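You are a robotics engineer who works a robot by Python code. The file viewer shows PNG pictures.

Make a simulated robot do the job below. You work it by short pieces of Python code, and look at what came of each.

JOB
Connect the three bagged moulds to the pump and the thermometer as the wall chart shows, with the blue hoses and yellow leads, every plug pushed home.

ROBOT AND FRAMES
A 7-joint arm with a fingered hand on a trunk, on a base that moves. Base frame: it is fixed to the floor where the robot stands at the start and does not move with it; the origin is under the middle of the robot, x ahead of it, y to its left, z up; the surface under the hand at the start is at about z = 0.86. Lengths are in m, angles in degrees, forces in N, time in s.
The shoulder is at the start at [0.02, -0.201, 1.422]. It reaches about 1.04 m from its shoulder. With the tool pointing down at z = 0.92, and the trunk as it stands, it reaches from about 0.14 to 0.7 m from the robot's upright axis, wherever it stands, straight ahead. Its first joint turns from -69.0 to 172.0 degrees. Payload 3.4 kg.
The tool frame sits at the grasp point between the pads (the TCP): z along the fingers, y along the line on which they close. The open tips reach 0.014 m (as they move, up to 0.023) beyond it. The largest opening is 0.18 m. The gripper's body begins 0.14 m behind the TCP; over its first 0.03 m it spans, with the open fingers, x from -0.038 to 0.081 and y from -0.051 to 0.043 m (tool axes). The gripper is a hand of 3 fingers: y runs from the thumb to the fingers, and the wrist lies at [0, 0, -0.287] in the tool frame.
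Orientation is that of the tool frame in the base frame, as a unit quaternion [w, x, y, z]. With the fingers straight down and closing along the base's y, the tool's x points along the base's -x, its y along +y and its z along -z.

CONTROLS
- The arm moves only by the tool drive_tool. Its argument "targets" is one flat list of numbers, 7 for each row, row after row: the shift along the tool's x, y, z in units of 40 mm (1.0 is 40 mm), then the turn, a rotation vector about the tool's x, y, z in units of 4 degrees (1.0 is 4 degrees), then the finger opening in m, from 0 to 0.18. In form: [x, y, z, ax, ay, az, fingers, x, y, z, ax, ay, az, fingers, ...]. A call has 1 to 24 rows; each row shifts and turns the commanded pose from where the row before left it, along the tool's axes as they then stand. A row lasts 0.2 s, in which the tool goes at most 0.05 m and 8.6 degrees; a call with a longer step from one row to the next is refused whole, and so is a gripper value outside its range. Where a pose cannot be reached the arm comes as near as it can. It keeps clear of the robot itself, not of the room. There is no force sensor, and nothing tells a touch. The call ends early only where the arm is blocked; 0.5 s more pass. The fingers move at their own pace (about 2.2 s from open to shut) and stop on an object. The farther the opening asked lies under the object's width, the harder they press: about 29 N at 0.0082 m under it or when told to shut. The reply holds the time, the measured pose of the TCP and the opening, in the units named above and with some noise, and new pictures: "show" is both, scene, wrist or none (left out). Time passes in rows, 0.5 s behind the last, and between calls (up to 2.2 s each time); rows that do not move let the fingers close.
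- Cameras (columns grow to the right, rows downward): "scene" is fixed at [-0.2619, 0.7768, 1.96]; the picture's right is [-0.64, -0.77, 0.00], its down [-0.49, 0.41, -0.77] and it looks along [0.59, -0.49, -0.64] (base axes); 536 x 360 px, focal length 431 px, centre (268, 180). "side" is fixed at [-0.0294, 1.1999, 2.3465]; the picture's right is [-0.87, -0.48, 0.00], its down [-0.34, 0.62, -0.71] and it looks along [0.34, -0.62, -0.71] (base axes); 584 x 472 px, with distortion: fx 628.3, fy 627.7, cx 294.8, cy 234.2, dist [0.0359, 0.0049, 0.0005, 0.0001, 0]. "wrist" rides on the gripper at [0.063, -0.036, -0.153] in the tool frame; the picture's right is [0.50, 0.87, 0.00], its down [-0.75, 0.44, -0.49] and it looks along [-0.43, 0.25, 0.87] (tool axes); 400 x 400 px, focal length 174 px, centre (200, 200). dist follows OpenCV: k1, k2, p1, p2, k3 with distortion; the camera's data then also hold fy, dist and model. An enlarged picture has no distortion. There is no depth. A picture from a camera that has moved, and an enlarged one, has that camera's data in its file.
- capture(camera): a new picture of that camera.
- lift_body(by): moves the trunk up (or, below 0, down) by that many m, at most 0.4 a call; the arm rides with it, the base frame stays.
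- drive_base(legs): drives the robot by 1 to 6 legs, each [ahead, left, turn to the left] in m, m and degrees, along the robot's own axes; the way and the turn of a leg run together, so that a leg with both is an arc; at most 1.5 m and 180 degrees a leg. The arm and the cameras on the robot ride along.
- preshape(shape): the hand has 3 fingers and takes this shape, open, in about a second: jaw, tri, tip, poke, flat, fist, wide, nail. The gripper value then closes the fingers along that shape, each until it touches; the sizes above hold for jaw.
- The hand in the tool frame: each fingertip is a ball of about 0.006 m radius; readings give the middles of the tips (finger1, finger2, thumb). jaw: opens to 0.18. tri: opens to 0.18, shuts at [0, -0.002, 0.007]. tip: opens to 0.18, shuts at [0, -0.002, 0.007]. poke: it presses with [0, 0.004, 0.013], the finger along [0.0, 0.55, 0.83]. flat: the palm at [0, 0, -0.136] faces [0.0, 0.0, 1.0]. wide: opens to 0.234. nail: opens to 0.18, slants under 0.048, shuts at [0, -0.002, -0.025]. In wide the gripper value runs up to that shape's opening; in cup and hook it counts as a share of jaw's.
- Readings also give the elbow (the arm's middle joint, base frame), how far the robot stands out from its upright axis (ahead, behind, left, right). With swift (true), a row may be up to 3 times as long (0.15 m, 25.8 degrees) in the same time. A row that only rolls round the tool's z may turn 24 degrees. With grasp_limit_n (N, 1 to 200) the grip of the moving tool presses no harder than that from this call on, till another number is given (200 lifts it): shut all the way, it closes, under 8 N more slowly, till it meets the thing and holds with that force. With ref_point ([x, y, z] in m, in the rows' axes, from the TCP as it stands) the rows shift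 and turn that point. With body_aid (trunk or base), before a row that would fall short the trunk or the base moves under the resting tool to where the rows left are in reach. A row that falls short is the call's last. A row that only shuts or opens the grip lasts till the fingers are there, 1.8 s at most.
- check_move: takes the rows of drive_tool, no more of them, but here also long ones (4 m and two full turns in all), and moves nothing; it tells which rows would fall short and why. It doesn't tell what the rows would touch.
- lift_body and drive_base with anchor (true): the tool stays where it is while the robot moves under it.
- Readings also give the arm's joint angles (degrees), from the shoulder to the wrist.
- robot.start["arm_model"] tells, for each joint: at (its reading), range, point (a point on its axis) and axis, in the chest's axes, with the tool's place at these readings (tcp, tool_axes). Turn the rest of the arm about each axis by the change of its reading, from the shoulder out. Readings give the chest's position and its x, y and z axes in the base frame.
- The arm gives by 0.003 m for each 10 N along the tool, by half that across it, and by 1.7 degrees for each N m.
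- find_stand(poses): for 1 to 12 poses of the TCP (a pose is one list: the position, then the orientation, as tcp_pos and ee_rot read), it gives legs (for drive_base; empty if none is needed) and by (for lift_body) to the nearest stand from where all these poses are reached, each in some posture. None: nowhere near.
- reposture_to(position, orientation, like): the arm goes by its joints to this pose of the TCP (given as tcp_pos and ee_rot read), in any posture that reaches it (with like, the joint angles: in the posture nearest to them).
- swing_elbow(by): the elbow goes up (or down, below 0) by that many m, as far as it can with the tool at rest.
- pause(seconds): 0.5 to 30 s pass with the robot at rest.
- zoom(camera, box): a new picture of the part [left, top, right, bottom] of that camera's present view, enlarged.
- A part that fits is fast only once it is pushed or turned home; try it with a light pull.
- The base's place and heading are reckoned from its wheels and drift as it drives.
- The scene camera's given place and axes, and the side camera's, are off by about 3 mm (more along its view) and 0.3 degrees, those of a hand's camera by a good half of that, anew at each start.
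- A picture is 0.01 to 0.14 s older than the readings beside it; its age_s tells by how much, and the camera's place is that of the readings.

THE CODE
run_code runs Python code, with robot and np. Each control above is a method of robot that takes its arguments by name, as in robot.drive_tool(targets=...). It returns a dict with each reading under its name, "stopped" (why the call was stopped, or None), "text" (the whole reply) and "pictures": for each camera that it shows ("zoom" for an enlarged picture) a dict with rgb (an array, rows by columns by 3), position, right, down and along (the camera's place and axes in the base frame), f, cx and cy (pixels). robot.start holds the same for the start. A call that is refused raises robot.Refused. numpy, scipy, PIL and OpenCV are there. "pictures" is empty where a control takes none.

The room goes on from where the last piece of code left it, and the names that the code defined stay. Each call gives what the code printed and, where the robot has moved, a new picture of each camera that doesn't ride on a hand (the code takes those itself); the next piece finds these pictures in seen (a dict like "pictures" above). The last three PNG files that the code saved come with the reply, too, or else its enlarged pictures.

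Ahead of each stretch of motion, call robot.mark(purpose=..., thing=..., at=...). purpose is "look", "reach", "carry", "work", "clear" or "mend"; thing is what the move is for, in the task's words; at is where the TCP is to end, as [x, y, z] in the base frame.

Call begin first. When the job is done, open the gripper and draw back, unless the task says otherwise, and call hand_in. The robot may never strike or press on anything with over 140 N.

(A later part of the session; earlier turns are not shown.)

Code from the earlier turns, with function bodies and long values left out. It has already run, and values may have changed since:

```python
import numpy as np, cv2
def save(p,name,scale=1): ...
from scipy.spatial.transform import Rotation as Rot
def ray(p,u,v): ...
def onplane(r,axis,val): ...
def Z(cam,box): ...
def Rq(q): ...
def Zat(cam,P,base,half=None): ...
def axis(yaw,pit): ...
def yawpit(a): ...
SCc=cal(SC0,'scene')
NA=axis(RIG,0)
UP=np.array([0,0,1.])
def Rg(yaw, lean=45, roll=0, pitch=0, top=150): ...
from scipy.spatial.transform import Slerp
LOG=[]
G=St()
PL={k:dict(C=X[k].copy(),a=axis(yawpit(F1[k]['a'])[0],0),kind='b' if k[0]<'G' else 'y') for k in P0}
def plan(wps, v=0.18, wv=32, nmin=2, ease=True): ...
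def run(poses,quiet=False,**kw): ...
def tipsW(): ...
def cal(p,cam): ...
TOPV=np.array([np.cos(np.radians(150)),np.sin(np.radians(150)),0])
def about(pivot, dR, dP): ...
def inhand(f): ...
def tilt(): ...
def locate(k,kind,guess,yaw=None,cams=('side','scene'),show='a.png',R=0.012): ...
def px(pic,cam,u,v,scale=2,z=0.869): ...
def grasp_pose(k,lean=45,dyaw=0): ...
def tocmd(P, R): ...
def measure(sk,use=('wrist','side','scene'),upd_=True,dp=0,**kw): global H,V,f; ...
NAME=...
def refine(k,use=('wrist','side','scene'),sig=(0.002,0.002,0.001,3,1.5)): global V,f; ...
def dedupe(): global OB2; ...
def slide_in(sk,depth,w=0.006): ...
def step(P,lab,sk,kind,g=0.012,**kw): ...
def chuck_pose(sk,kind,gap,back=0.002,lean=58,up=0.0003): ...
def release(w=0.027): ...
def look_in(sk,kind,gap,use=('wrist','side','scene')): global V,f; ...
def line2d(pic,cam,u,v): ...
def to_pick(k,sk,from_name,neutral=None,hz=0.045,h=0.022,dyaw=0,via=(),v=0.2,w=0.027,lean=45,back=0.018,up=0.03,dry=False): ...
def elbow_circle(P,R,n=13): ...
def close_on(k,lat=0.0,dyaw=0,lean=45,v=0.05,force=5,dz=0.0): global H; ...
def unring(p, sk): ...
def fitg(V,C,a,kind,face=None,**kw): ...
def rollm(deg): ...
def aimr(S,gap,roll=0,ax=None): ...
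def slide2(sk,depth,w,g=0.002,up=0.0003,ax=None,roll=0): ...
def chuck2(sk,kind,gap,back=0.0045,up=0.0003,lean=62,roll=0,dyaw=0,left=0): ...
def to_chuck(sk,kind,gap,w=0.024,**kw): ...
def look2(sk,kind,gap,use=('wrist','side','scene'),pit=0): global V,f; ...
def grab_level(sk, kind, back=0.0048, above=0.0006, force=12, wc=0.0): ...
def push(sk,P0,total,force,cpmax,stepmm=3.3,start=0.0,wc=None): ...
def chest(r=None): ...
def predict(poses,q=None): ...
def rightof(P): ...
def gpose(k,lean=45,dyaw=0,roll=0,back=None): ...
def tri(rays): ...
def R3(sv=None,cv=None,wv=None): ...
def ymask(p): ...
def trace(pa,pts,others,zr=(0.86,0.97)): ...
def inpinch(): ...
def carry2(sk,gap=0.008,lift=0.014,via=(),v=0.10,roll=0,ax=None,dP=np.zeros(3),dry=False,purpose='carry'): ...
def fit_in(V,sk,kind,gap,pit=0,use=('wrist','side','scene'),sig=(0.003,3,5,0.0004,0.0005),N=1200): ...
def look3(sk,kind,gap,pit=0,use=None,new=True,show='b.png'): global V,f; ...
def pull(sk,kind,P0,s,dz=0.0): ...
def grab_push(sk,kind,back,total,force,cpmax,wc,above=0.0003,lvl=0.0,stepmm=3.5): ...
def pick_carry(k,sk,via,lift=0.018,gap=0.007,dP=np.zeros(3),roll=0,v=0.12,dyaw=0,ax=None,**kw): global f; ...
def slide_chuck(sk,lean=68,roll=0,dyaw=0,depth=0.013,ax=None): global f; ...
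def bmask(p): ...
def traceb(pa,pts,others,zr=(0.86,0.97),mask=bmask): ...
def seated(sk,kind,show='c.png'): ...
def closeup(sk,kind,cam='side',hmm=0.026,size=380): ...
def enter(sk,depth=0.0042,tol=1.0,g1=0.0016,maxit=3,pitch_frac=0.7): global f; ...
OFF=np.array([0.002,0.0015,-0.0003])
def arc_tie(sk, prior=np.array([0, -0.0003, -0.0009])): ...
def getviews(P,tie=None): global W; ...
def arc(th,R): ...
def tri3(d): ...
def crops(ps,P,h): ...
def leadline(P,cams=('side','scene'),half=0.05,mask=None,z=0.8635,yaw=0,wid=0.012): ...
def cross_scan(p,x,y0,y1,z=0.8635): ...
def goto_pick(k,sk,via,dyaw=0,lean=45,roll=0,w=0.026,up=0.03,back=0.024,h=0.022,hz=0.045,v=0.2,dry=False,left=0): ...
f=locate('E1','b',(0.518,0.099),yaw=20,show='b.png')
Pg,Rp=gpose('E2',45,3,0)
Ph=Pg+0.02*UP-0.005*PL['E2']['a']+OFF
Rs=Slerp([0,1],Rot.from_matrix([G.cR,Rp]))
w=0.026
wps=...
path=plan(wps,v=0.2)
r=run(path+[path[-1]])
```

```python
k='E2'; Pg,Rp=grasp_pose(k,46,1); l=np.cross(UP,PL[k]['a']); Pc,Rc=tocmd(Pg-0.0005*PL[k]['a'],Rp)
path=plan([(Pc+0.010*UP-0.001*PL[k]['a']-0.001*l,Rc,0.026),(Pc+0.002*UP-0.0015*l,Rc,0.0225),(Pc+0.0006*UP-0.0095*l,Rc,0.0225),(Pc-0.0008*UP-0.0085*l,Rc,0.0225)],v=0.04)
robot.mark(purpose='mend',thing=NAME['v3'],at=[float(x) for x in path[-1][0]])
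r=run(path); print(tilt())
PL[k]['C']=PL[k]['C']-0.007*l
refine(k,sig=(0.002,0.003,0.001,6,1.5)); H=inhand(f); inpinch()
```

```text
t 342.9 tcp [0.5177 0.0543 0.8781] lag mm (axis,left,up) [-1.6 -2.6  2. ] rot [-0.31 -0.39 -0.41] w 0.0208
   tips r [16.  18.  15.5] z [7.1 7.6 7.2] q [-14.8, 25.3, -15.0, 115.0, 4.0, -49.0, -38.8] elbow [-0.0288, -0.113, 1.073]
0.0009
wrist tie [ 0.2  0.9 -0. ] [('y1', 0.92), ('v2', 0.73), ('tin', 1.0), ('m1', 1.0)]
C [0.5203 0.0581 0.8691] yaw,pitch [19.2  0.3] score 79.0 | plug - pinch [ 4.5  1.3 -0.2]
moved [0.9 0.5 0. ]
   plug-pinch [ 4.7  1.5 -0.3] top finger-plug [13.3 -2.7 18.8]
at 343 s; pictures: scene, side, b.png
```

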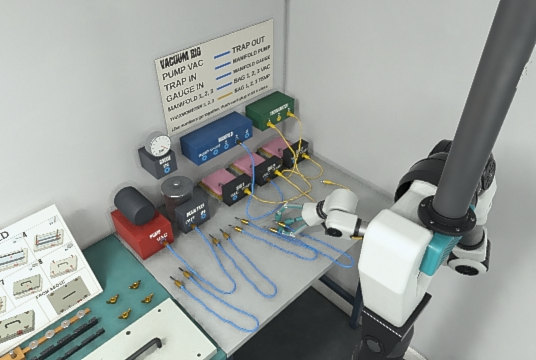

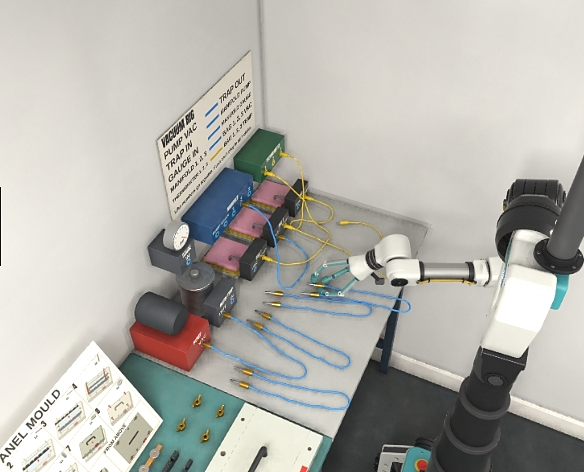

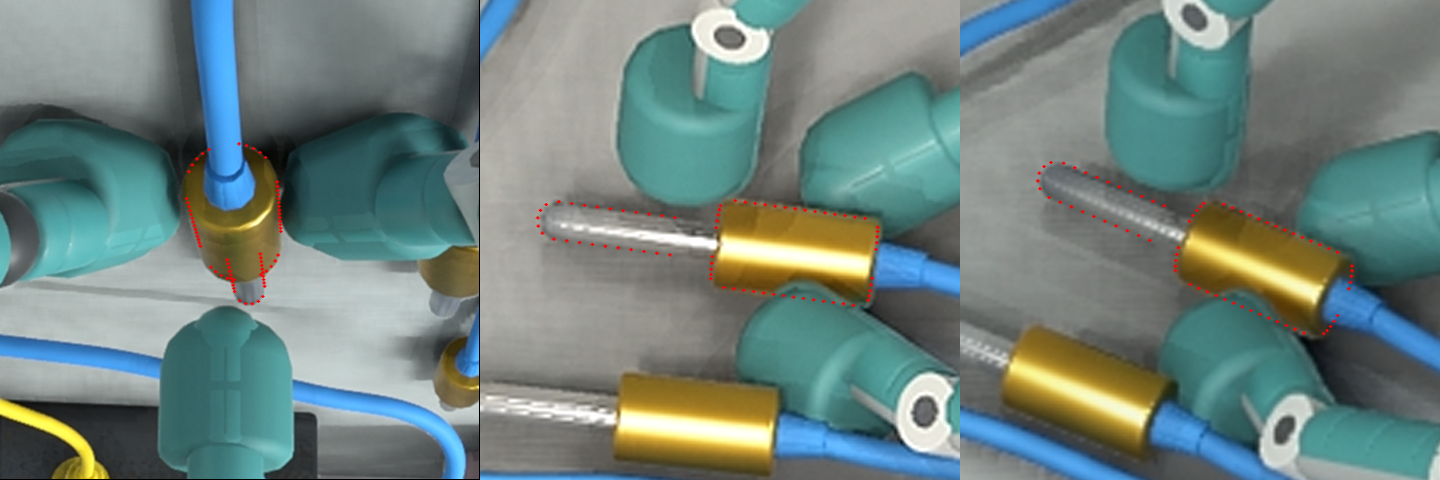

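```python
print((tipsW()[:,2]-0.8694).round(4) if isinstance(tipsW(),np.ndarray) else tipsW())
rr=np.hypot(G.tips[:,0],G.tips[:,1]); pm=G.p+G.R@(-TOPV*(rr[0]+rr[2])/4+np.array([0,0,0.007]))
a=f['a']; l=np.cross(UP,a); Rn=Rg(np.radians(21),44.5); dR=Rn@G.R.T
P1,R1=about(pm,dR,-0.007*l+0.0005*a)
path=[(G.cp+0.0012*UP-0.002*l,G.cR.copy(),0.0225),(P1+0.0012*UP-0.001*l,R1,0.0225),(P1,R1,0.0225),(P1,R1,0.006),(P1,R1,0.006)]
r=run(path,grasp_limit_n=5); print(tilt(),(tipsW()[:,2]-0.8694).round(4))
H=dict(C=G.R.T@(f['C']-0.0078*l-G.p),a=G.R.T@axis(np.radians(21),0),kind='b')
r=run(plan([(G.cp+0.02*UP,G.cR,G.cw)],v=0.05))
f=measure(None,show='b.png',sig=(0.002,0.002,0.002,5,6)); inpinch()
```

```text
[array([0.51272232, 0.06858705, 0.86922989]), array([0.53405631, 0.06005475, 0.88760053]), array([0.5200436 , 0.04224752, 0.86942592])]
t 344.8 tcp [0.5206 0.0474 0.8757] lag mm (axis,left,up) [-1.8 -3.1 -0.3] rot [-0.27 -0.44 -0.55] w 0.0134
   tips r [14.5 10.1 11.8] z [6.9 6.9 6.6] q [-13.5, 32.5, -16.1, 114.9, 13.6, -47.4, -42.5] elbow [-0.0105, -0.1547, 1.0956]
Traceback (most recent call last):
  File "code220", line 6, in <module>
    r=run(path,grasp_limit_n=5); print(tilt(),(tipsW()[:,2]-0.8694).round(4))
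                                               ~~~~~~~^^^^^
TypeError: list indices must be integers or slices, not tuple
at 345 s; pictures: scene, side
```

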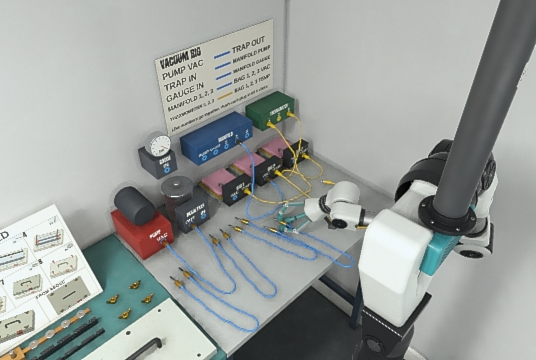

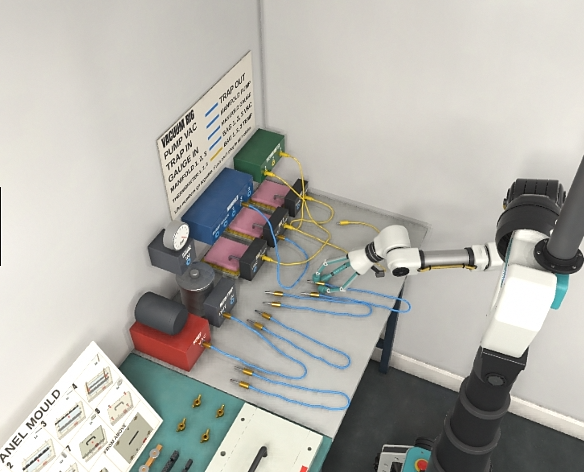

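```python
print(tilt(),(np.array(tipsW())[:,2]-0.8694).round(4))
H=dict(C=G.R.T@(f['C']-0.0078*l-G.p),a=G.R.T@axis(np.radians(21),0),kind='b')
robot.mark(purpose='carry',thing=NAME['v3'],at=[0.692,-0.205,0.901])
r=run(plan([(G.cp+0.02*UP,G.cR,G.cw)],v=0.05))
f=measure(None,show='b.png',sig=(0.002,0.002,0.002,5,6)); inpinch()
```

```text
0.0011 [-0.0029  0.0085 -0.0026]
t 346.0 tcp [0.5204 0.0495 0.894 ] lag mm (axis,left,up) [-1.8 -1.  -2. ] rot [-0.17 -0.19 -0.46] w 0.0141
   tips r [15.3  9.4 13.5] z [7.3 5.4 7.1] q [-13.4, 33.6, -15.8, 117.6, 14.3, -50.0, -41.5] elbow [-0.0051, -0.1571, 1.1005]
wrist tie [ 0.1  1.  -0.4] [('y1', 0.81), ('tin', 1.0), ('m1', 1.0), ('mg', 0.81)]
C [0.5227 0.051  0.8853] yaw,pitch [19.2 -2.9] score 63.1 | plug - pinch [ 4.2  0.1 -0.3]
in hand change [ 1.2 -1.3 -4.1] lean_eff 47.3 dw [ 0.  -0.1  0.1]
   plug-pinch [ 4.3  0.8 -0.5] top finger-plug [ 7.  -0.5 12.7]
at 346 s; pictures: scene, side, b.png
```

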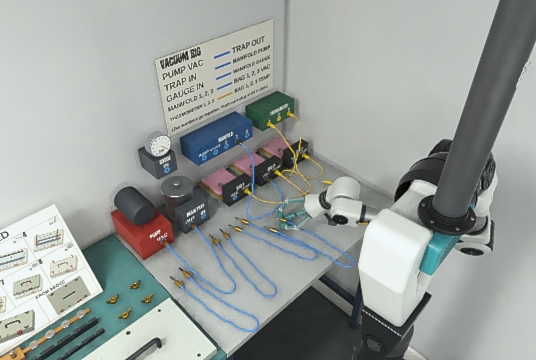

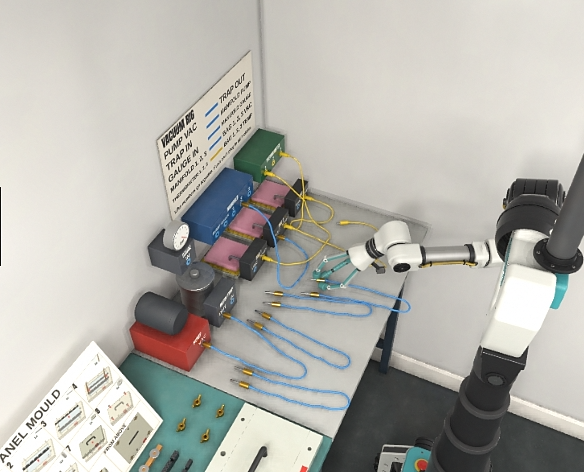

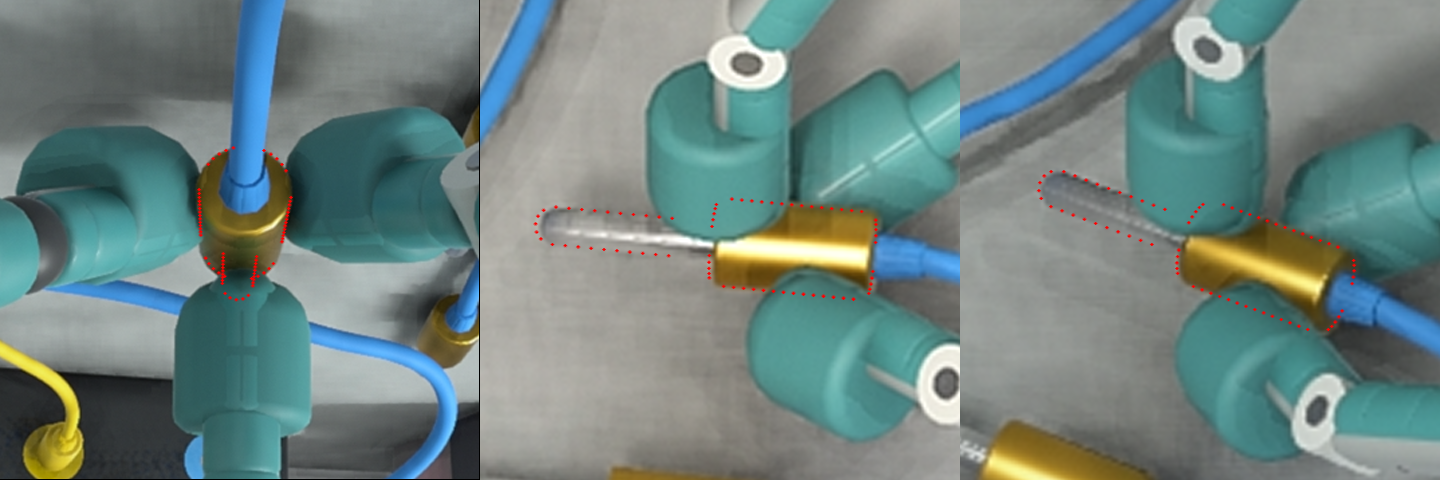

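```python
via=[((0.535,-0.05,0.93),0.35),((0.585,-0.18,0.925),0.8),((0.645,-0.210,0.905),1.0)]
r=carry2('v3',0.007,0.008,via=via,roll=-3,dP=np.array([0.002,0.002,0.0]),v=0.12)
f=measure('v3',sig=(0.003,0.002,0.002,4,5),show='b.png'); inpinch()
pa=cal(Z('side',[255,170,415,299]),'side'); save(pa,'a.png',2)
```

```text
end [ 0.693 -0.205  0.902] q [  9.2  43.9 -13.   81.4  36.4 -37.5 -51.9] elbow [ 0.12  -0.201  1.147] 0.467 wrist max right 0.538
t 350.2 tcp [ 0.6887 -0.2074  0.9014] lag mm (axis,left,up) [-4.4 -2.2 -0.7] rot [-0.54 -0.12 -0.62] w 0.0133
   tips r [13.7  9.2 13.5] z [7.8 7.2 7.1] q [7.1, 43.7, -11.5, 83.7, 33.6, -38.2, -49.9] elbow [0.1113, -0.2012, 1.145]
[0.676, 0.278, 0.256, 0.61] 0.0025
wrist tie [ 0.6  0.4 -1.1] [('t3', 0.67), ('t1', 0.79)]
C [ 0.6936 -0.2086  0.8916] yaw,pitch [ 0.9 -0.3] score 51.1 | plug - pinch [ 4.6  0.1 -1.1]
tip - socket [-6.  -3.  -0.1] front-socket [-35.9  -1.3   0. ]
in hand change [ 1.1 -0.7 -0.4] lean_eff 47.4 dw [ 0.   0.1 -0. ]
   plug-pinch [ 5.1  0.4 -1.2] top finger-plug [ 5.6  1.2 13. ]
at 350 s; pictures: scene, side, b.png, a.png
```

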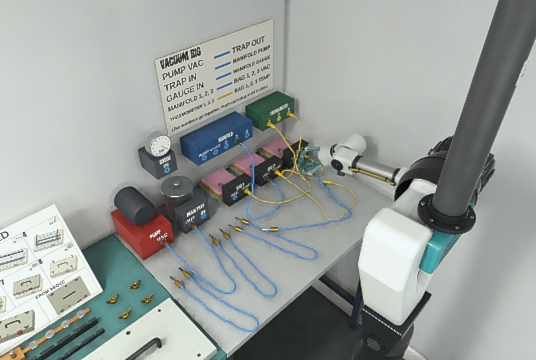

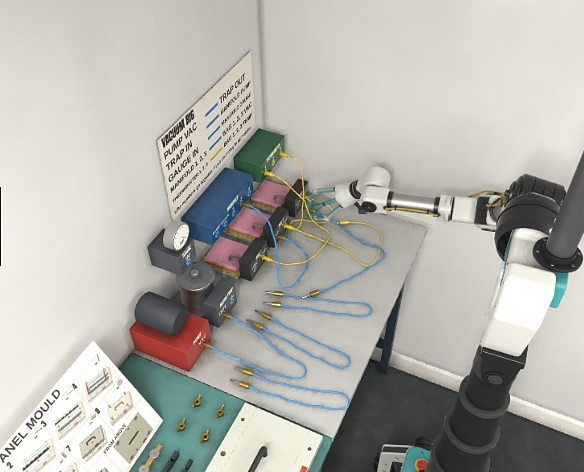

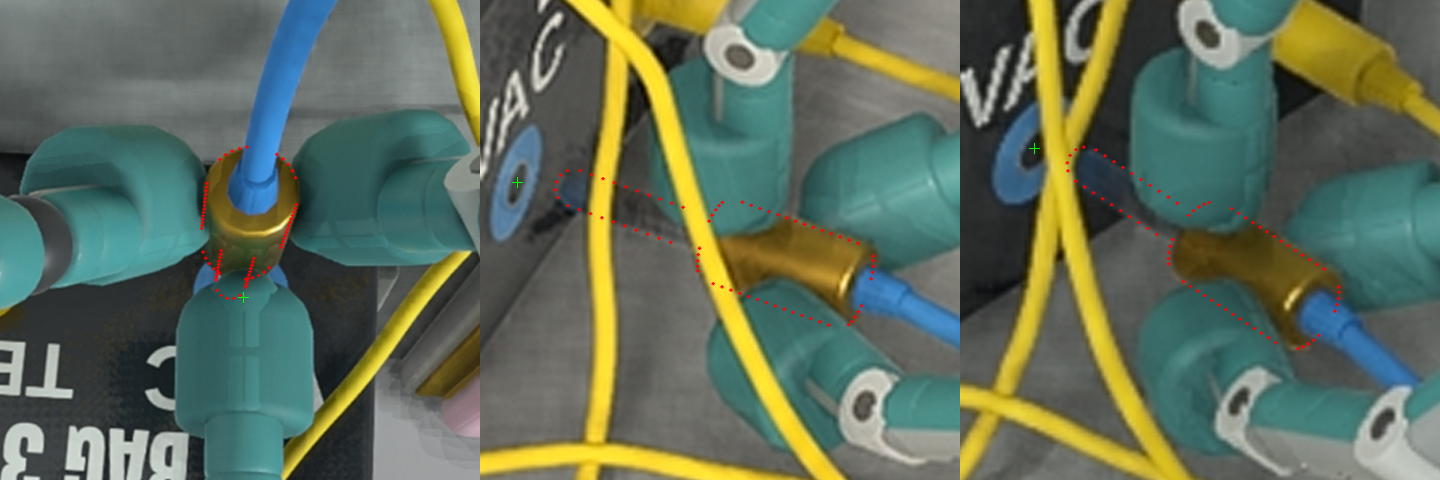

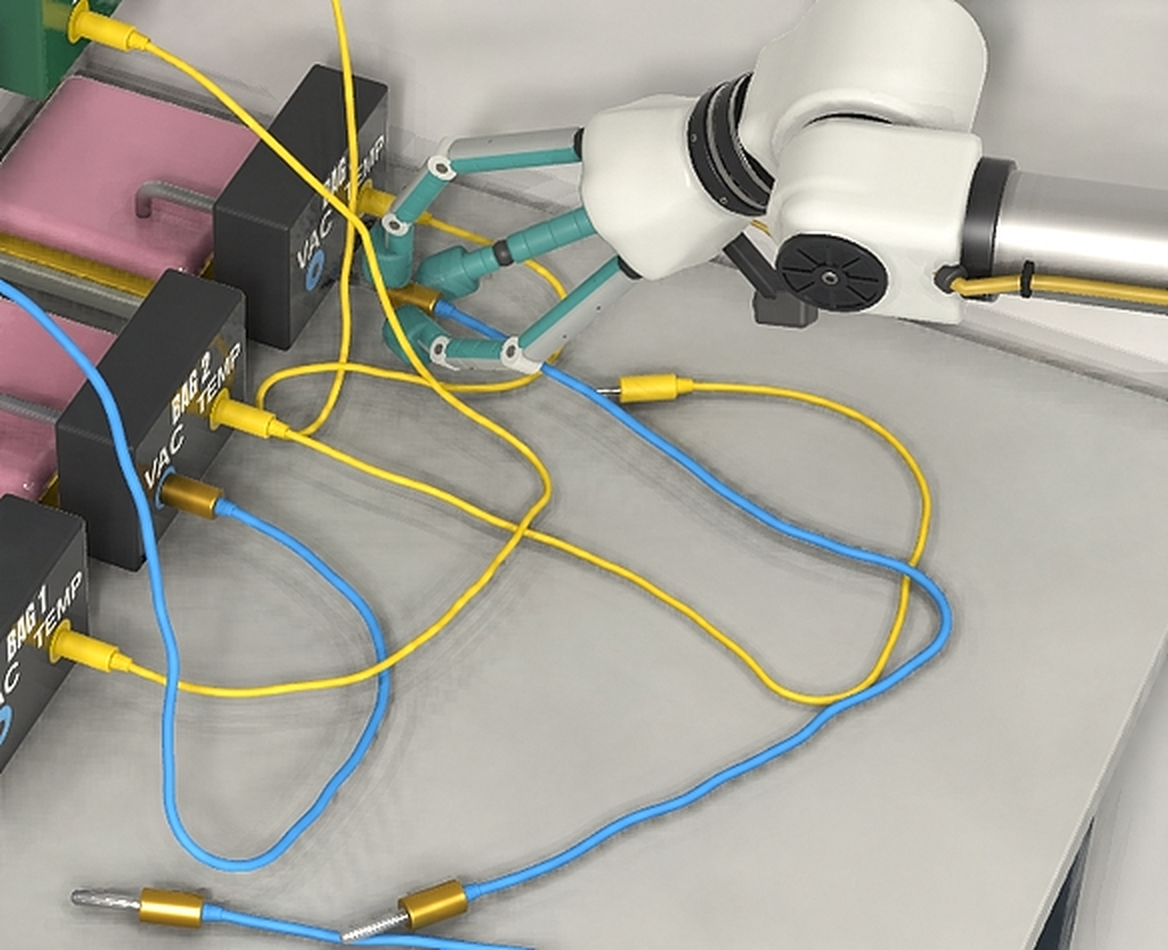

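```python
g=slide_chuck('v3',lean=62,roll=-4)
```

```text
t 352.2 tcp [ 0.7078 -0.2063  0.9013] lag mm (axis,left,up) [-4.1 -2.7 -1.1] rot [-0.15  0.07 -0.39] w 0.0145
   tips r [14.   7.8 13.5] z [6.7 6.  7.1] q [11.7, 45.6, -15.6, 79.4, 41.6, -35.9, -56.5] elbow [0.1339, -0.2039, 1.1591]
0.0025
wrist tie [-0.   1.1 -0.5] [('t2', 0.44), ('t3', 0.69), ('t1', 0.79)]
C [ 0.7125 -0.2061  0.8917] yaw,pitch [ 3.9 -1. ] score 44.3 | plug - pinch [ 5.   0.3 -1.7]
tip - socket [13.2  0.3 -0.6] front-socket [-16.8   0.4  -0.1]
in hand change [-0.1  0.4 -0.3] lean_eff 48.2 dw [-0.   0.1 -0.1]
   plug-pinch [ 5.1  0.8 -1.4] top finger-plug [ 4.6  0.6 12.3]
t 355.3 tcp [ 0.7007 -0.2066  0.8936] lag mm (axis,left,up) [-3.7 -2.6  0.8] rot [-0.23 -0.21 -0.18] w 0.0265
   tips r [18.9 18.5 20.3] z [6.3 7.6 6.8] q [3.2, 34.8, -5.3, 77.8, 26.3, -17.9, -54.8] elbow [0.0907, -0.1574, 1.1082]
[0.691, 0.278, 0.256, 0.611]
wrist tie [ 0.2 -0.2 -0.5] [('t3', 0.71)]
gap 19.5 yaw,pit [3.8 2.5] mouth [ 0.1 -0.2] score 49.0 | centroid along -3.2 off plug [-0.1  1.4] off socket [ 0.2 -0.3] cmd-meas [ 3.8  3.1 -1.6] tilt 0.0024
at 355 s; pictures: scene, side, a.png, b.png
```

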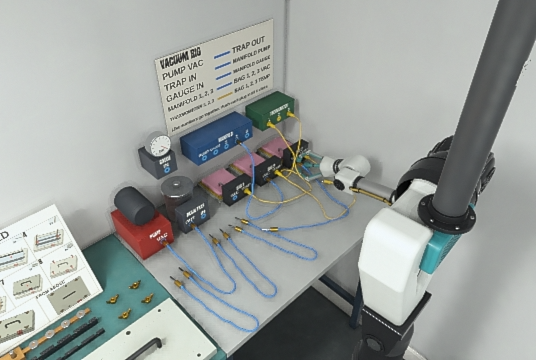

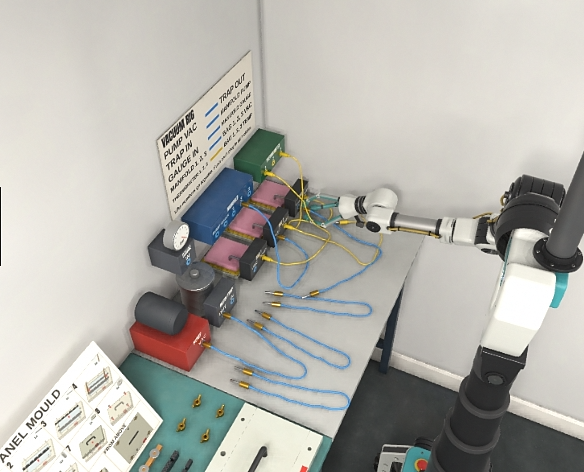

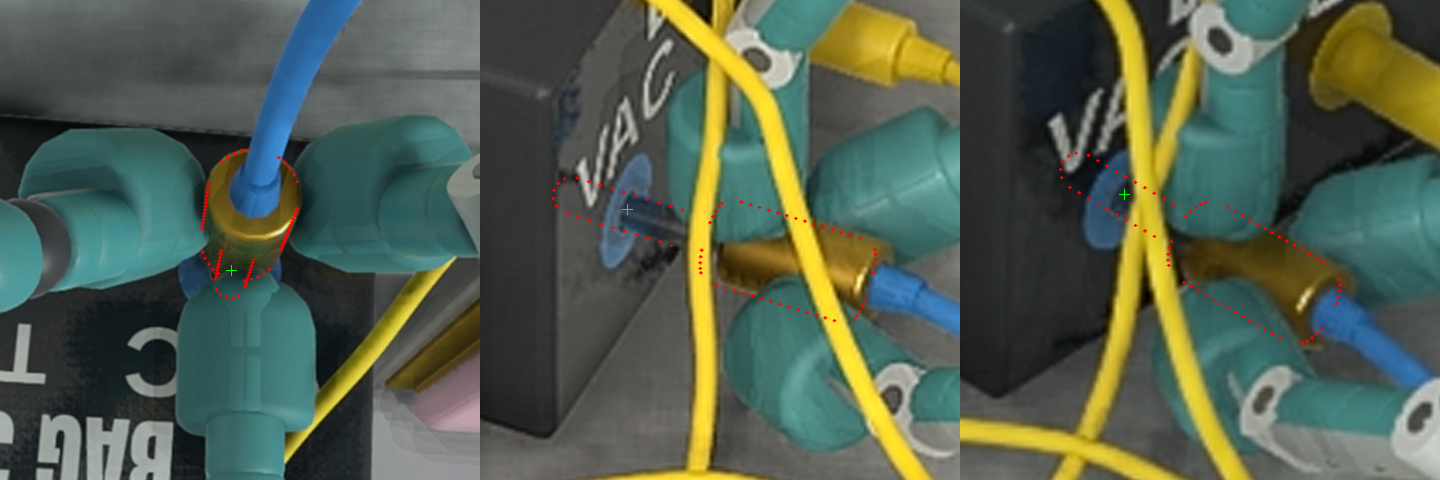

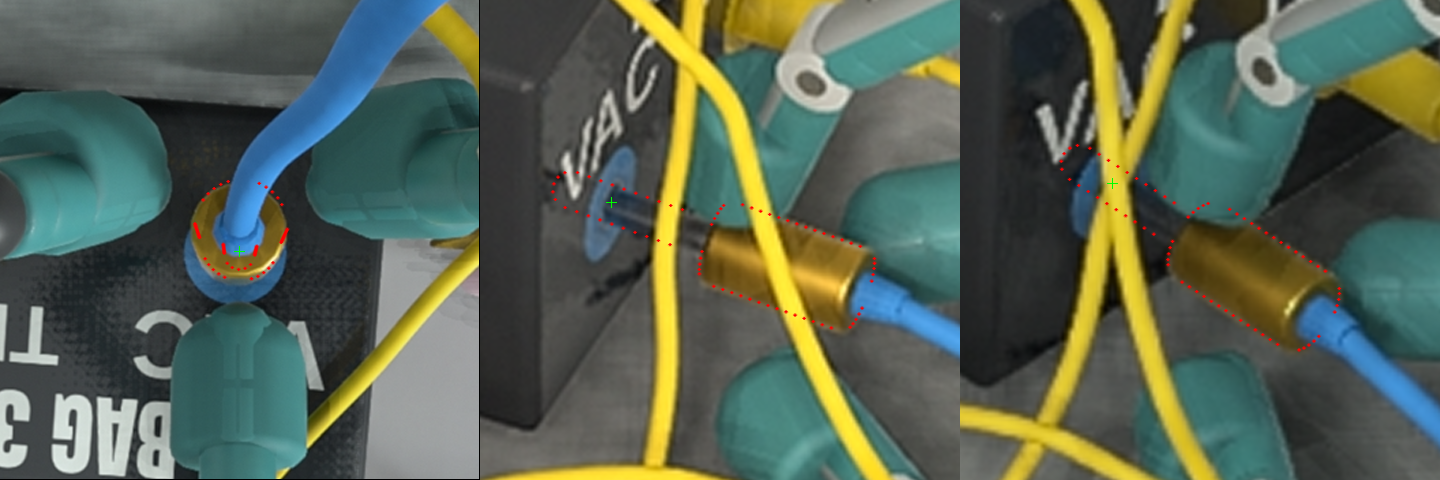

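```python
g0=g
P0=grab_push('v3','b',0.0055,g0+0.0112,22,0.010,0.002)
g=look3('v3','b',0.002)
```

```text
t 358.6 tcp [ 0.7211 -0.2061  0.8951] lag mm (axis,left,up) [-11.6  -2.2   3.1] rot [-0.25 -0.3  -0.2 ] w 0.0197
   tips r [11.6 10.  11.5] z [6.  3.9 5.4] q [8.0, 35.4, -8.8, 72.7, 28.4, -16.6, -55.7] elbow [0.1138, -0.1548, 1.1127]
wrist tie [ 0.1  0.3 -0.3] [('t3', 0.73), ('t1', 0.79)]
gap -0.3 yaw,pit [ 4.8 -0.2] mouth [-0.  0.] score 42.6 | centroid along -2.4 off plug [-0.3  1.3] off socket [-0.5  1.4] cmd-meas [11.7  2.4 -4.2] tilt -0.0008
at 359 s; pictures: scene, side, b.png
```

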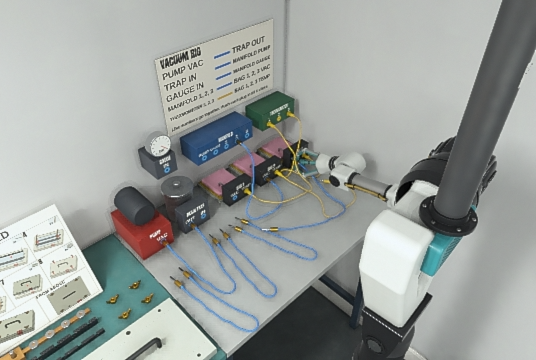

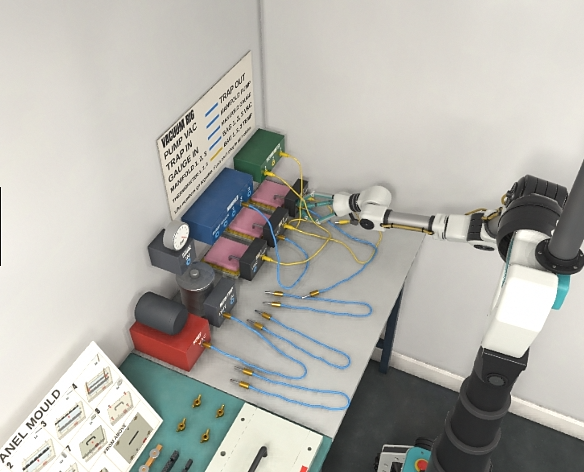

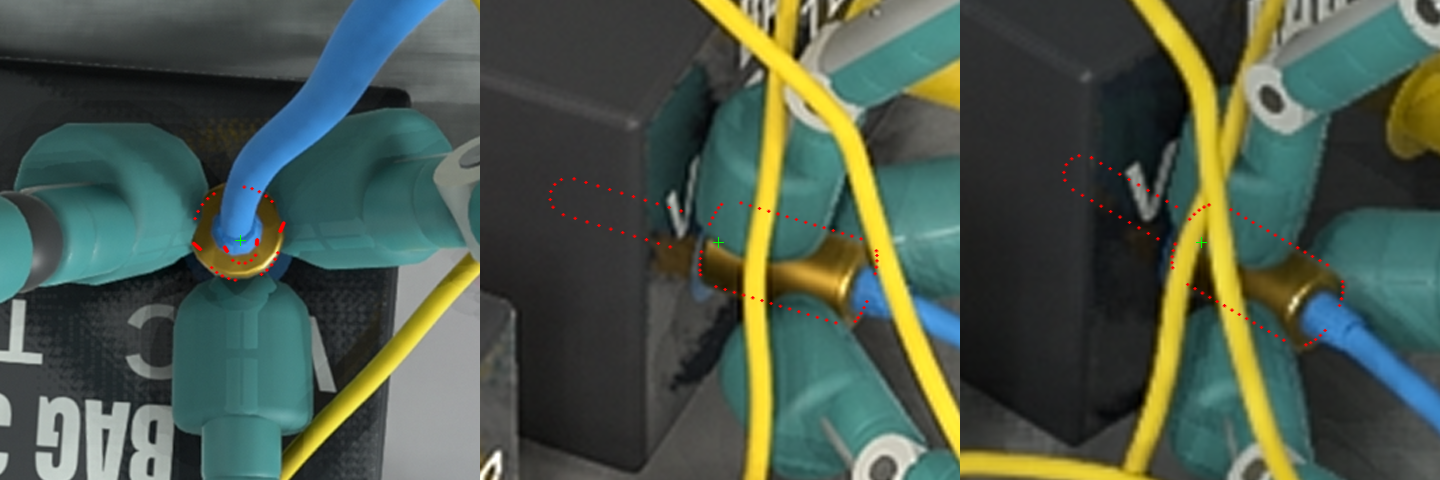

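```python
g=pull('v3','b',P0,g0-0.0025,-0.0003)
NEU=P0+(g0+0.0003)*NA-0.0003*UP
pa=cal(Z('side',[275,180,405,285]),'side'); save(pa,'a.png',2)
```

```text
wrist tie [ 0.1 -0.8 -0.6] [('t3', 0.71)]
gap 0.4 yaw,pit [1.1 0.8] mouth [-0.   0.3] score 43.3 | centroid along -3.0 off plug [-0.7  1.8] off socket [0.1 1.9] cmd-meas [-0.7  3.  -3.8] tilt 0.0031
at 360 s; pictures: scene, side, b.png, a.png
```

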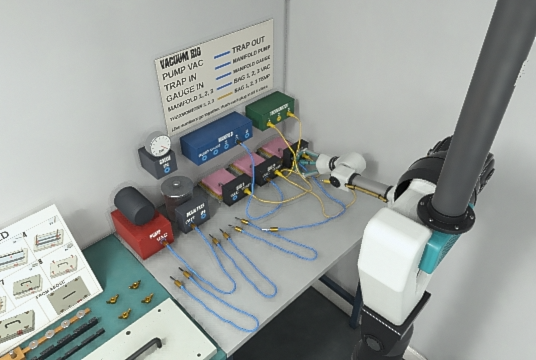

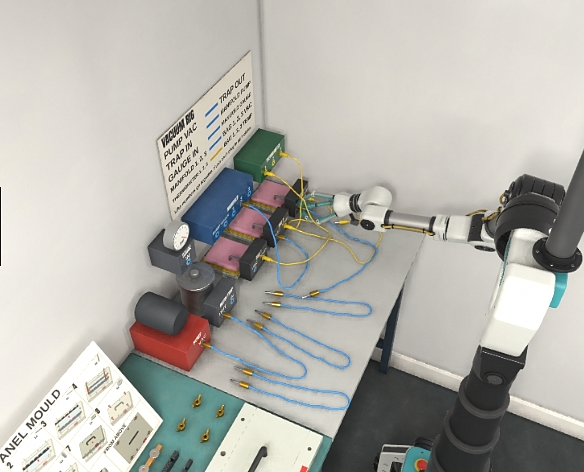

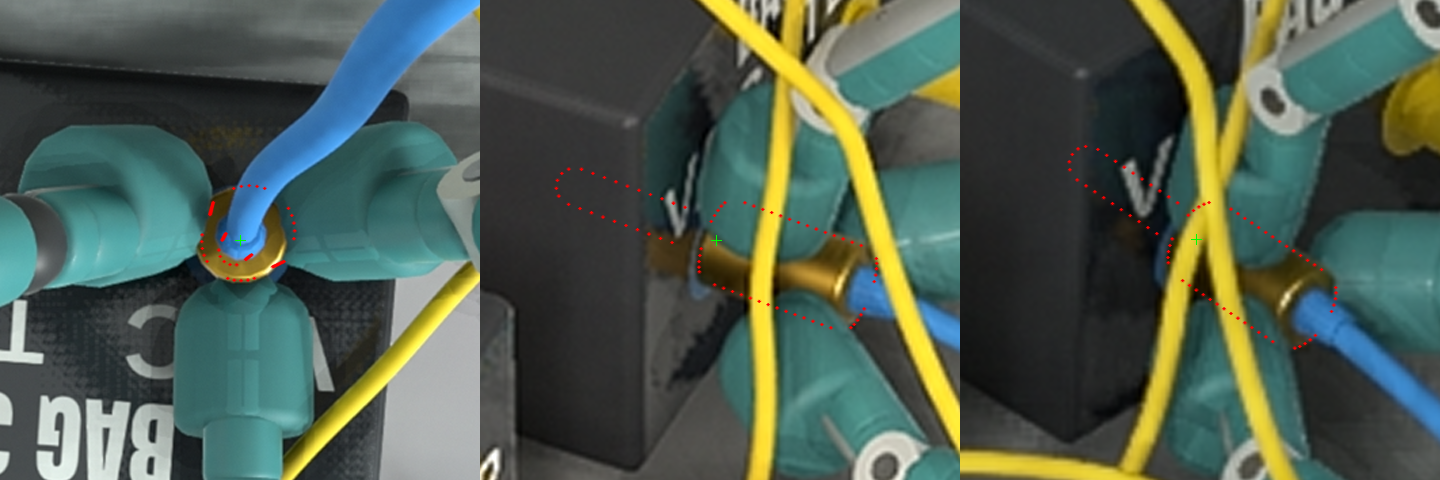

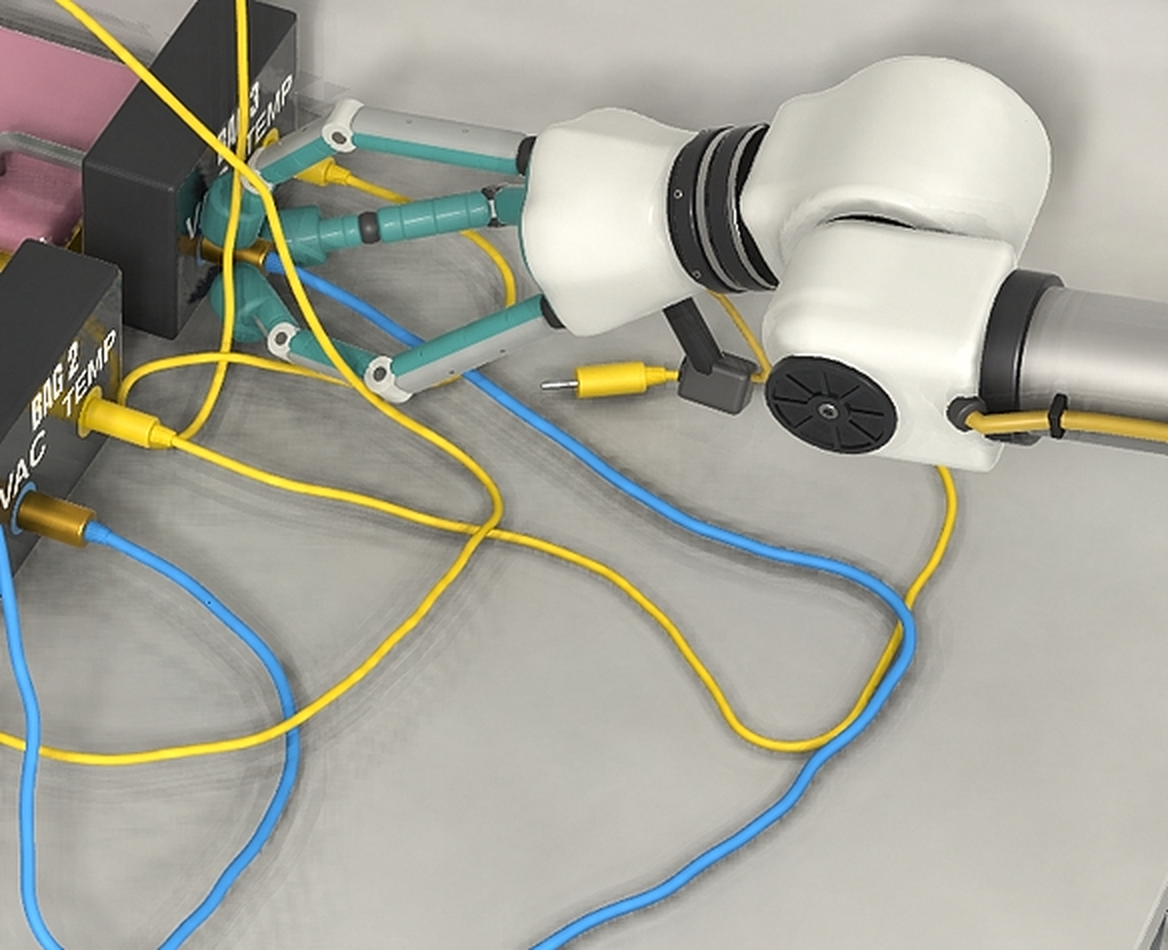

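```python
f=locate('L2','y',(0.578,-0.2305),yaw=28,cams=('side',),show=None)
for dy,ro in ((-8,-4),(-10,-4),(-12,-3),(-14,0),(-16,0)):
    P,R=gpose('L2',46,dy,ro); path=plan([(G.cp+0.03*UP-0.02*NA,G.cR,0.026),(P+0.03*UP,R,0.026),(P,R,0.026)],v=0.15)
    q,e,wr=predict(path); print(dy,ro,q,e,rightof(e),wr,rightof(wr))
print(G.r['stands out'],rightof(G.p-0.287*G.R[:,2]),rightof(np.array(G.r['elbow'])))
for l in LOG:
    if l['stands out'][3]>0.635:
        R=Rq(l['ee_rot']); w_=np.array(l['tcp_pos'])-0.287*R[:,2]
        print(l['clock'],l['stands out'][3],'wrist',w_.round(3),rightof(w_),'elbow',l['elbow'],rightof(np.array(l['elbow'])),l['joint angles'][4:])
```

```text
L2 [ 0.5834 -0.2335  0.8675] 33.3 [45]
-8 -4 [ -1.2  72.8 -32.9  89.1  82.3 -11.5 -80.2] [ 0.086 -0.309  1.29 ] 0.569 [ 0.386 -0.311  1.076] 0.614
-10 -4 [ -6.3  70.3 -26.7  90.   70.8 -12.7 -70.3] [ 0.074 -0.306  1.275] 0.565 [ 0.384 -0.304  1.076] 0.607
-12 -3 [ -8.8  68.3 -22.6  90.4  66.6 -14.5 -66.3] [ 0.066 -0.302  1.264] 0.56 [ 0.383 -0.301  1.076] 0.603
-14 0 [ -8.3  68.2 -22.1  89.9  71.1 -15.5 -67.3] [ 0.068 -0.302  1.264] 0.56 [ 0.384 -0.304  1.076] 0.607
-16 0 [-11.1  65.3 -17.3  90.7  63.6 -17.7 -61.8] [ 0.057 -0.296  1.248] 0.553 [ 0.382 -0.297  1.076] 0.599
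[0.703, 0.278, 0.256, 0.611] 0.531 0.424
110.2 0.648 wrist [ 0.351 -0.21   1.101] 0.509 elbow [0.0558, -0.312, 1.2905] 0.568 [-3.1, -19.8, 19.3]
139.3 0.663 wrist [ 0.508 -0.269  1.105] 0.59 elbow [0.1481, -0.1938, 1.1546] 0.464 [41.9, -42.2, -57.4]
140.9 0.658 wrist [ 0.495 -0.242  1.092] 0.561 elbow [0.1341, -0.1828, 1.1373] 0.451 [28.4, -37.3, -54.1]
142.6 0.66 wrist [ 0.493 -0.246  1.08 ] 0.565 elbow [0.1357, -0.179, 1.135] 0.448 [30.6, -32.2, -56.9]
144.8 0.665 wrist [ 0.459 -0.257  1.025] 0.571 elbow [0.1126, -0.17, 1.1229] 0.436 [31.6, -15.4, -60.7]
146.6 0.662 wrist [ 0.458 -0.257  1.027] 0.57 elbow [0.1107, -0.1706, 1.1214] 0.436 [31.0, -15.7, -60.4]
148.4 0.664 wrist [ 0.472 -0.255  1.031] 0.57 elbow [0.1254, -0.1733, 1.1259] 0.441 [33.0, -15.1, -61.1]
149.4 0.663 wrist [ 0.469 -0.255  1.027] 0.57 elbow [0.1213, -0.1713, 1.1243] 0.438 [31.9, -15.0, -60.5]
151.6 0.665 wrist [ 0.469 -0.255  1.029] 0.57 elbow [0.1201, -0.1723, 1.1224] 0.439 [31.4, -15.5, -60.3]
159.1 0.652 wrist [ 0.5   -0.282  1.084] 0.601 elbow [0.1459, -0.2343, 1.2039] 0.504 [84.1, -42.7, -108.5]
160.4 0.66 wrist [ 0.516 -0.283  1.084] 0.604 elbow [0.1623, -0.2244, 1.1975] 0.496 [87.5, -46.8, -117.3]
161.7 0.659 wrist [ 0.516 -0.283  1.08 ] 0.604 elbow [0.1661, -0.2227, 1.1979] 0.495 [87.4, -46.5, -117.7]
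166.1 0.65 wrist [ 0.603 -0.207  1.27 ] 0.542 elbow [0.2389, -0.1865, 1.2147] 0.47 [30.0, -60.6, -39.2]
167.4 0.657 wrist [ 0.618 -0.219  1.28 ] 0.556 elbow [0.251, -0.1851, 1.23] 0.47 [35.9, -60.8, -49.2]
169.0 0.655 wrist [ 0.625 -0.22   1.281] 0.557 elbow [0.2599, -0.1799, 1.2349] 0.466 [36.8, -60.1, -51.3]
185.9 0.666 wrist [ 0.56  -0.25   1.224] 0.577 elbow [0.1894, -0.2486, 1.2529] 0.524 [39.1, -31.4, -39.8]
187.3 0.666 wrist [ 0.569 -0.248  1.223] 0.577 elbow [0.2007, -0.2402, 1.2538] 0.518 [40.0, -31.5, -41.5]
188.4 0.666 wrist [ 0.573 -0.248  1.224] 0.578 elbow [0.2051, -0.2406, 1.2515] 0.519 [40.6, -31.6, -42.5]
190.4 0.669 wrist [ 0.538 -0.252  1.157] 0.576 elbow [0.1693, -0.2162, 1.1939] 0.489 [21.3, -16.2, -34.4]
192.5 0.667 wrist [ 0.537 -0.252  1.162] 0.577 elbow [0.1715, -0.2221, 1.1975] 0.495 [21.2, -16.5, -34.2]
194.2 0.669 wrist [ 0.55  -0.252  1.161] 0.578 elbow [0.1875, -0.2138, 1.2033] 0.49 [23.4, -15.3, -35.8]
195.4 0.667 wrist [ 0.548 -0.251  1.16 ] 0.578 elbow [0.1782, -0.216, 1.1959] 0.49 [21.9, -15.9, -34.8]
197.3 0.671 wrist [ 0.547 -0.252  1.161] 0.578 elbow [0.181, -0.2159, 1.1981] 0.491 [22.3, -15.9, -35.0]
283.7 0.637 wrist [ 0.507 -0.172  1.323] 0.493 elbow [0.1587, -0.2809, 1.2852] 0.552 [46.9, -55.5, -27.6]
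at 360 s; pictures: 2461_zoom.png
```

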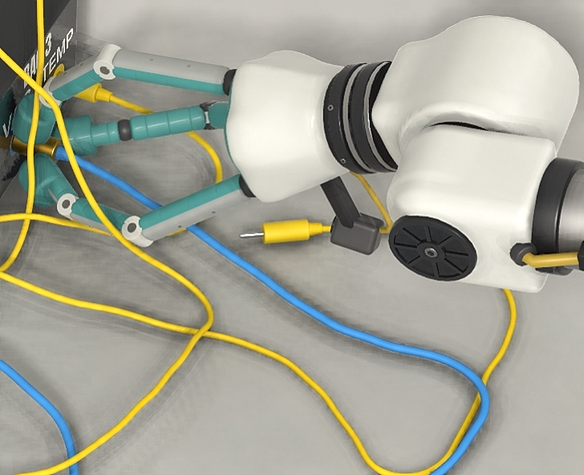

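```python
yp=np.degrees(yawpit(PL['L2']['a'])[0])
for yh,ro in ((0,0),(4,0),(8,0),(8,-3),(12,-3),(12,0)):
    P,R=gpose('L2',45,yh-yp,ro); path=plan([(G.cp+0.03*UP-0.02*NA,G.cR,0.026),(P+0.03*UP,R,0.026),(P,R,0.026)],v=0.15)
    q,e,wr=predict(path); print(yh,ro,q,e,rightof(e),wr,rightof(wr))
pb=cal(Zat('scene',np.array([0.55,-0.2,0.87]),SCc,half=60),'scene'); save(pb,'b.png',2)
pw=robot.capture(camera='wrist')['pictures']['wrist']; save(pw,'c.png',2)
print('E'); _=traceb(pa,[(340,298),(400,335),(490,390),(560,440),(640,495),(700,527),(780,552),(860,574),(905,620)],[pb,cal(pw,'wrist')][:1],zr=(0.858,0.90),mask=bmask)
for u,v in [(490,390),(560,440),(640,495),(700,527),(780,552),(860,574)]: print(px(pa,'side',u,v,z=0.8643) if False else onplane(ray(pa,u/2,v/2),2,0.8643).round(4))
```

```text
0 0 [-12.9  42.    1.9  95.6  29.9 -38.6 -43.5] [ 0.016 -0.214  1.136] 0.466 [ 0.376 -0.236  1.08 ] 0.538
4 0 [-13.8  46.8  -0.6  94.8  35.9 -34.8 -46.2] [ 0.019 -0.235  1.157] 0.487 [ 0.377 -0.25   1.08 ] 0.552
8 0 [-14.2  51.9  -3.8  93.9  42.6 -30.6 -49.5] [ 0.026 -0.256  1.181] 0.509 [ 0.378 -0.264  1.08 ] 0.566
8 -3 [-14.2  49.5  -2.7  94.6  36.8 -32.5 -48.9] [ 0.022 -0.246  1.17 ] 0.498 [ 0.377 -0.253  1.08 ] 0.555
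12 -3 [-14.4  54.6  -6.3  93.6  43.6 -28.1 -52.3] [ 0.03  -0.266  1.194] 0.519 [ 0.378 -0.267  1.08 ] 0.569
12 0 [-13.8  57.3  -8.1  92.7  50.2 -26.  -53.5] [ 0.037 -0.275  1.208] 0.529 [ 0.381 -0.278  1.08 ] 0.58
E
(340, 298) [(0.692, -0.219, 0.872)]
(400, 335) []
(490, 390) [(0.618, -0.2, 0.874)]
(560, 440) [(0.586, -0.196, 0.866)]
(640, 495) [(0.547, -0.184, 0.866)]
(700, 527) [(0.52, -0.178, 0.867)]
(780, 552) [(0.491, -0.188, 0.86), (0.478, -0.152, 0.899)]
(860, 574) [(0.455, -0.176, 0.876), (0.454, -0.171, 0.882), (0.452, -0.166, 0.887), (0.448, -0.156, 0.898)]
(905, 620) [(0.435, -0.172, 0.867)]
[ 0.622  -0.2087  0.8643]
[ 0.5867 -0.1973  0.8643]
[ 0.5477 -0.1855  0.8643]
[ 0.521  -0.1812  0.8643]
[ 0.4897 -0.1837  0.8643]
[ 0.4593 -0.1877  0.8643]
at 360 s; pictures: b.png, c.png
```

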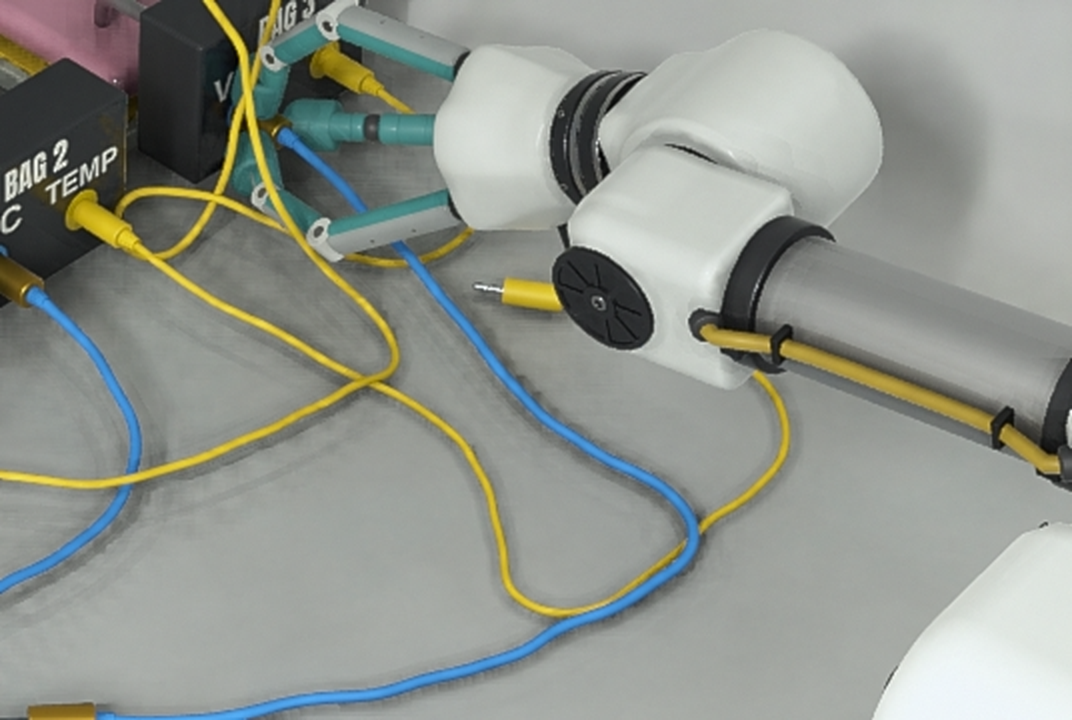

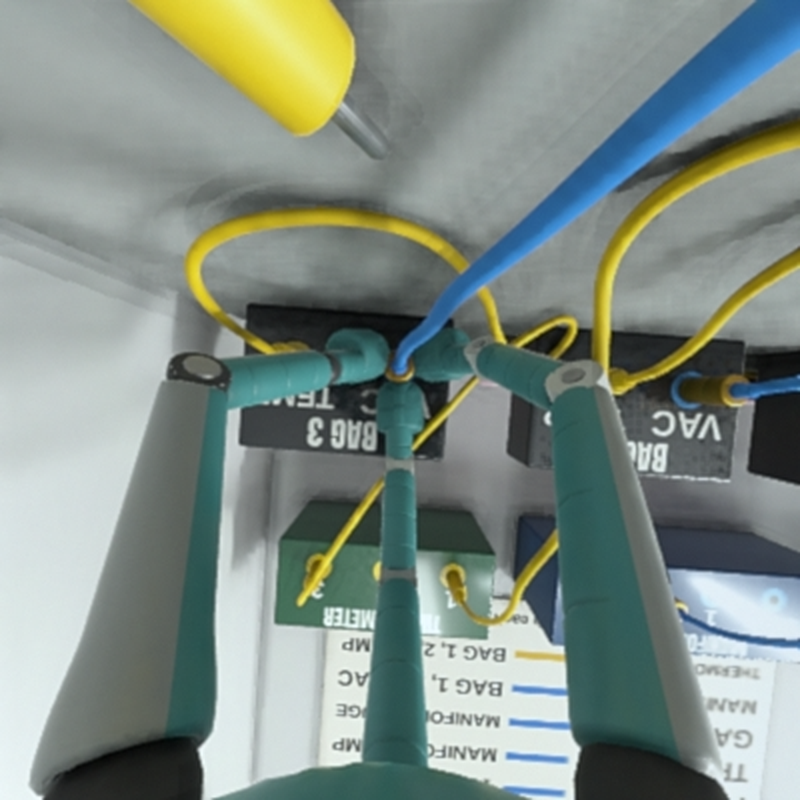

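```python
f=locate('L2','y',(0.5834,-0.2335),yaw=33,show=None)
yp=np.degrees(yawpit(PL['L2']['a'])[0])
robot.mark(purpose='clear',thing=NAME['v3'],at=[float(x) for x in NEU+0.028*UP-0.03*NA])
run([(NEU,G.cR.copy(),G.cw),(NEU,G.cR.copy(),0.026)],quiet=True,grasp_limit_n=5)
Pg,Rp=gpose('L2',45,7-yp,-1.5,back=0.008); Ph=Pg+0.02*UP+OFF
Rs=Slerp([0,1],Rot.from_matrix([G.cR,Rp]))
path=plan([(G.cp+0.024*UP-0.026*NA,Rs([0.25]).as_matrix()[0],0.026),(np.array([0.63,-0.228,0.925]),Rs([0.8]).as_matrix()[0],0.026),(Ph+0.012*UP+0.004*NA,Rp,0.026),(Ph,Rp,0.026)],v=0.12)
q,e,wr=predict(path); print(q,e,rightof(e),wr,rightof(wr))
robot.mark(purpose='reach',thing=NAME['t2'],at=[float(x) for x in Ph])
r=run(path+[path[-1]]); print(r['stands out'])
refine('L2',sig=(0.003,0.003,0.001,5,1.5))
pa=cal(Z('side',[275,180,405,285]),'side'); save(pa,'a.png',2)
```

```text
L2 [ 0.5834 -0.2333  0.8675] 33.1 [45, 50]
[-15.6  50.9  -0.6  97.2  38.7 -34.4 -47.3] [ 0.018 -0.252  1.178] 0.503 [ 0.376 -0.256  1.1  ] 0.558
t 363.1 tcp [ 0.5728 -0.2378  0.8966] lag mm (axis,left,up) [-5.3 -1.4 -0. ] rot [-0.26 -0.06 -0.33] w 0.0262
   tips r [20.5 19.5 19. ] z [6.9 7.8 7. ] q [-17.0, 49.4, 1.6, 99.0, 36.9, -35.9, -47.3] elbow [0.0096, -0.2449, 1.171]
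[0.564, 0.278, 0.256, 0.628]
wrist tie [-0.   2.7 -0.2] [('y3', 0.79), ('t3', 0.75), ('t1', 0.79), ('y1', 0.79)]
C [ 0.5846 -0.2335  0.8676] yaw,pitch [36.6  0.7] score 62.8 | plug - pinch [ 13.5  -4.7 -19.1]
moved [ 0.9 -0.7  0.1]
at 363 s; pictures: scene, side, b.png, a.png
```

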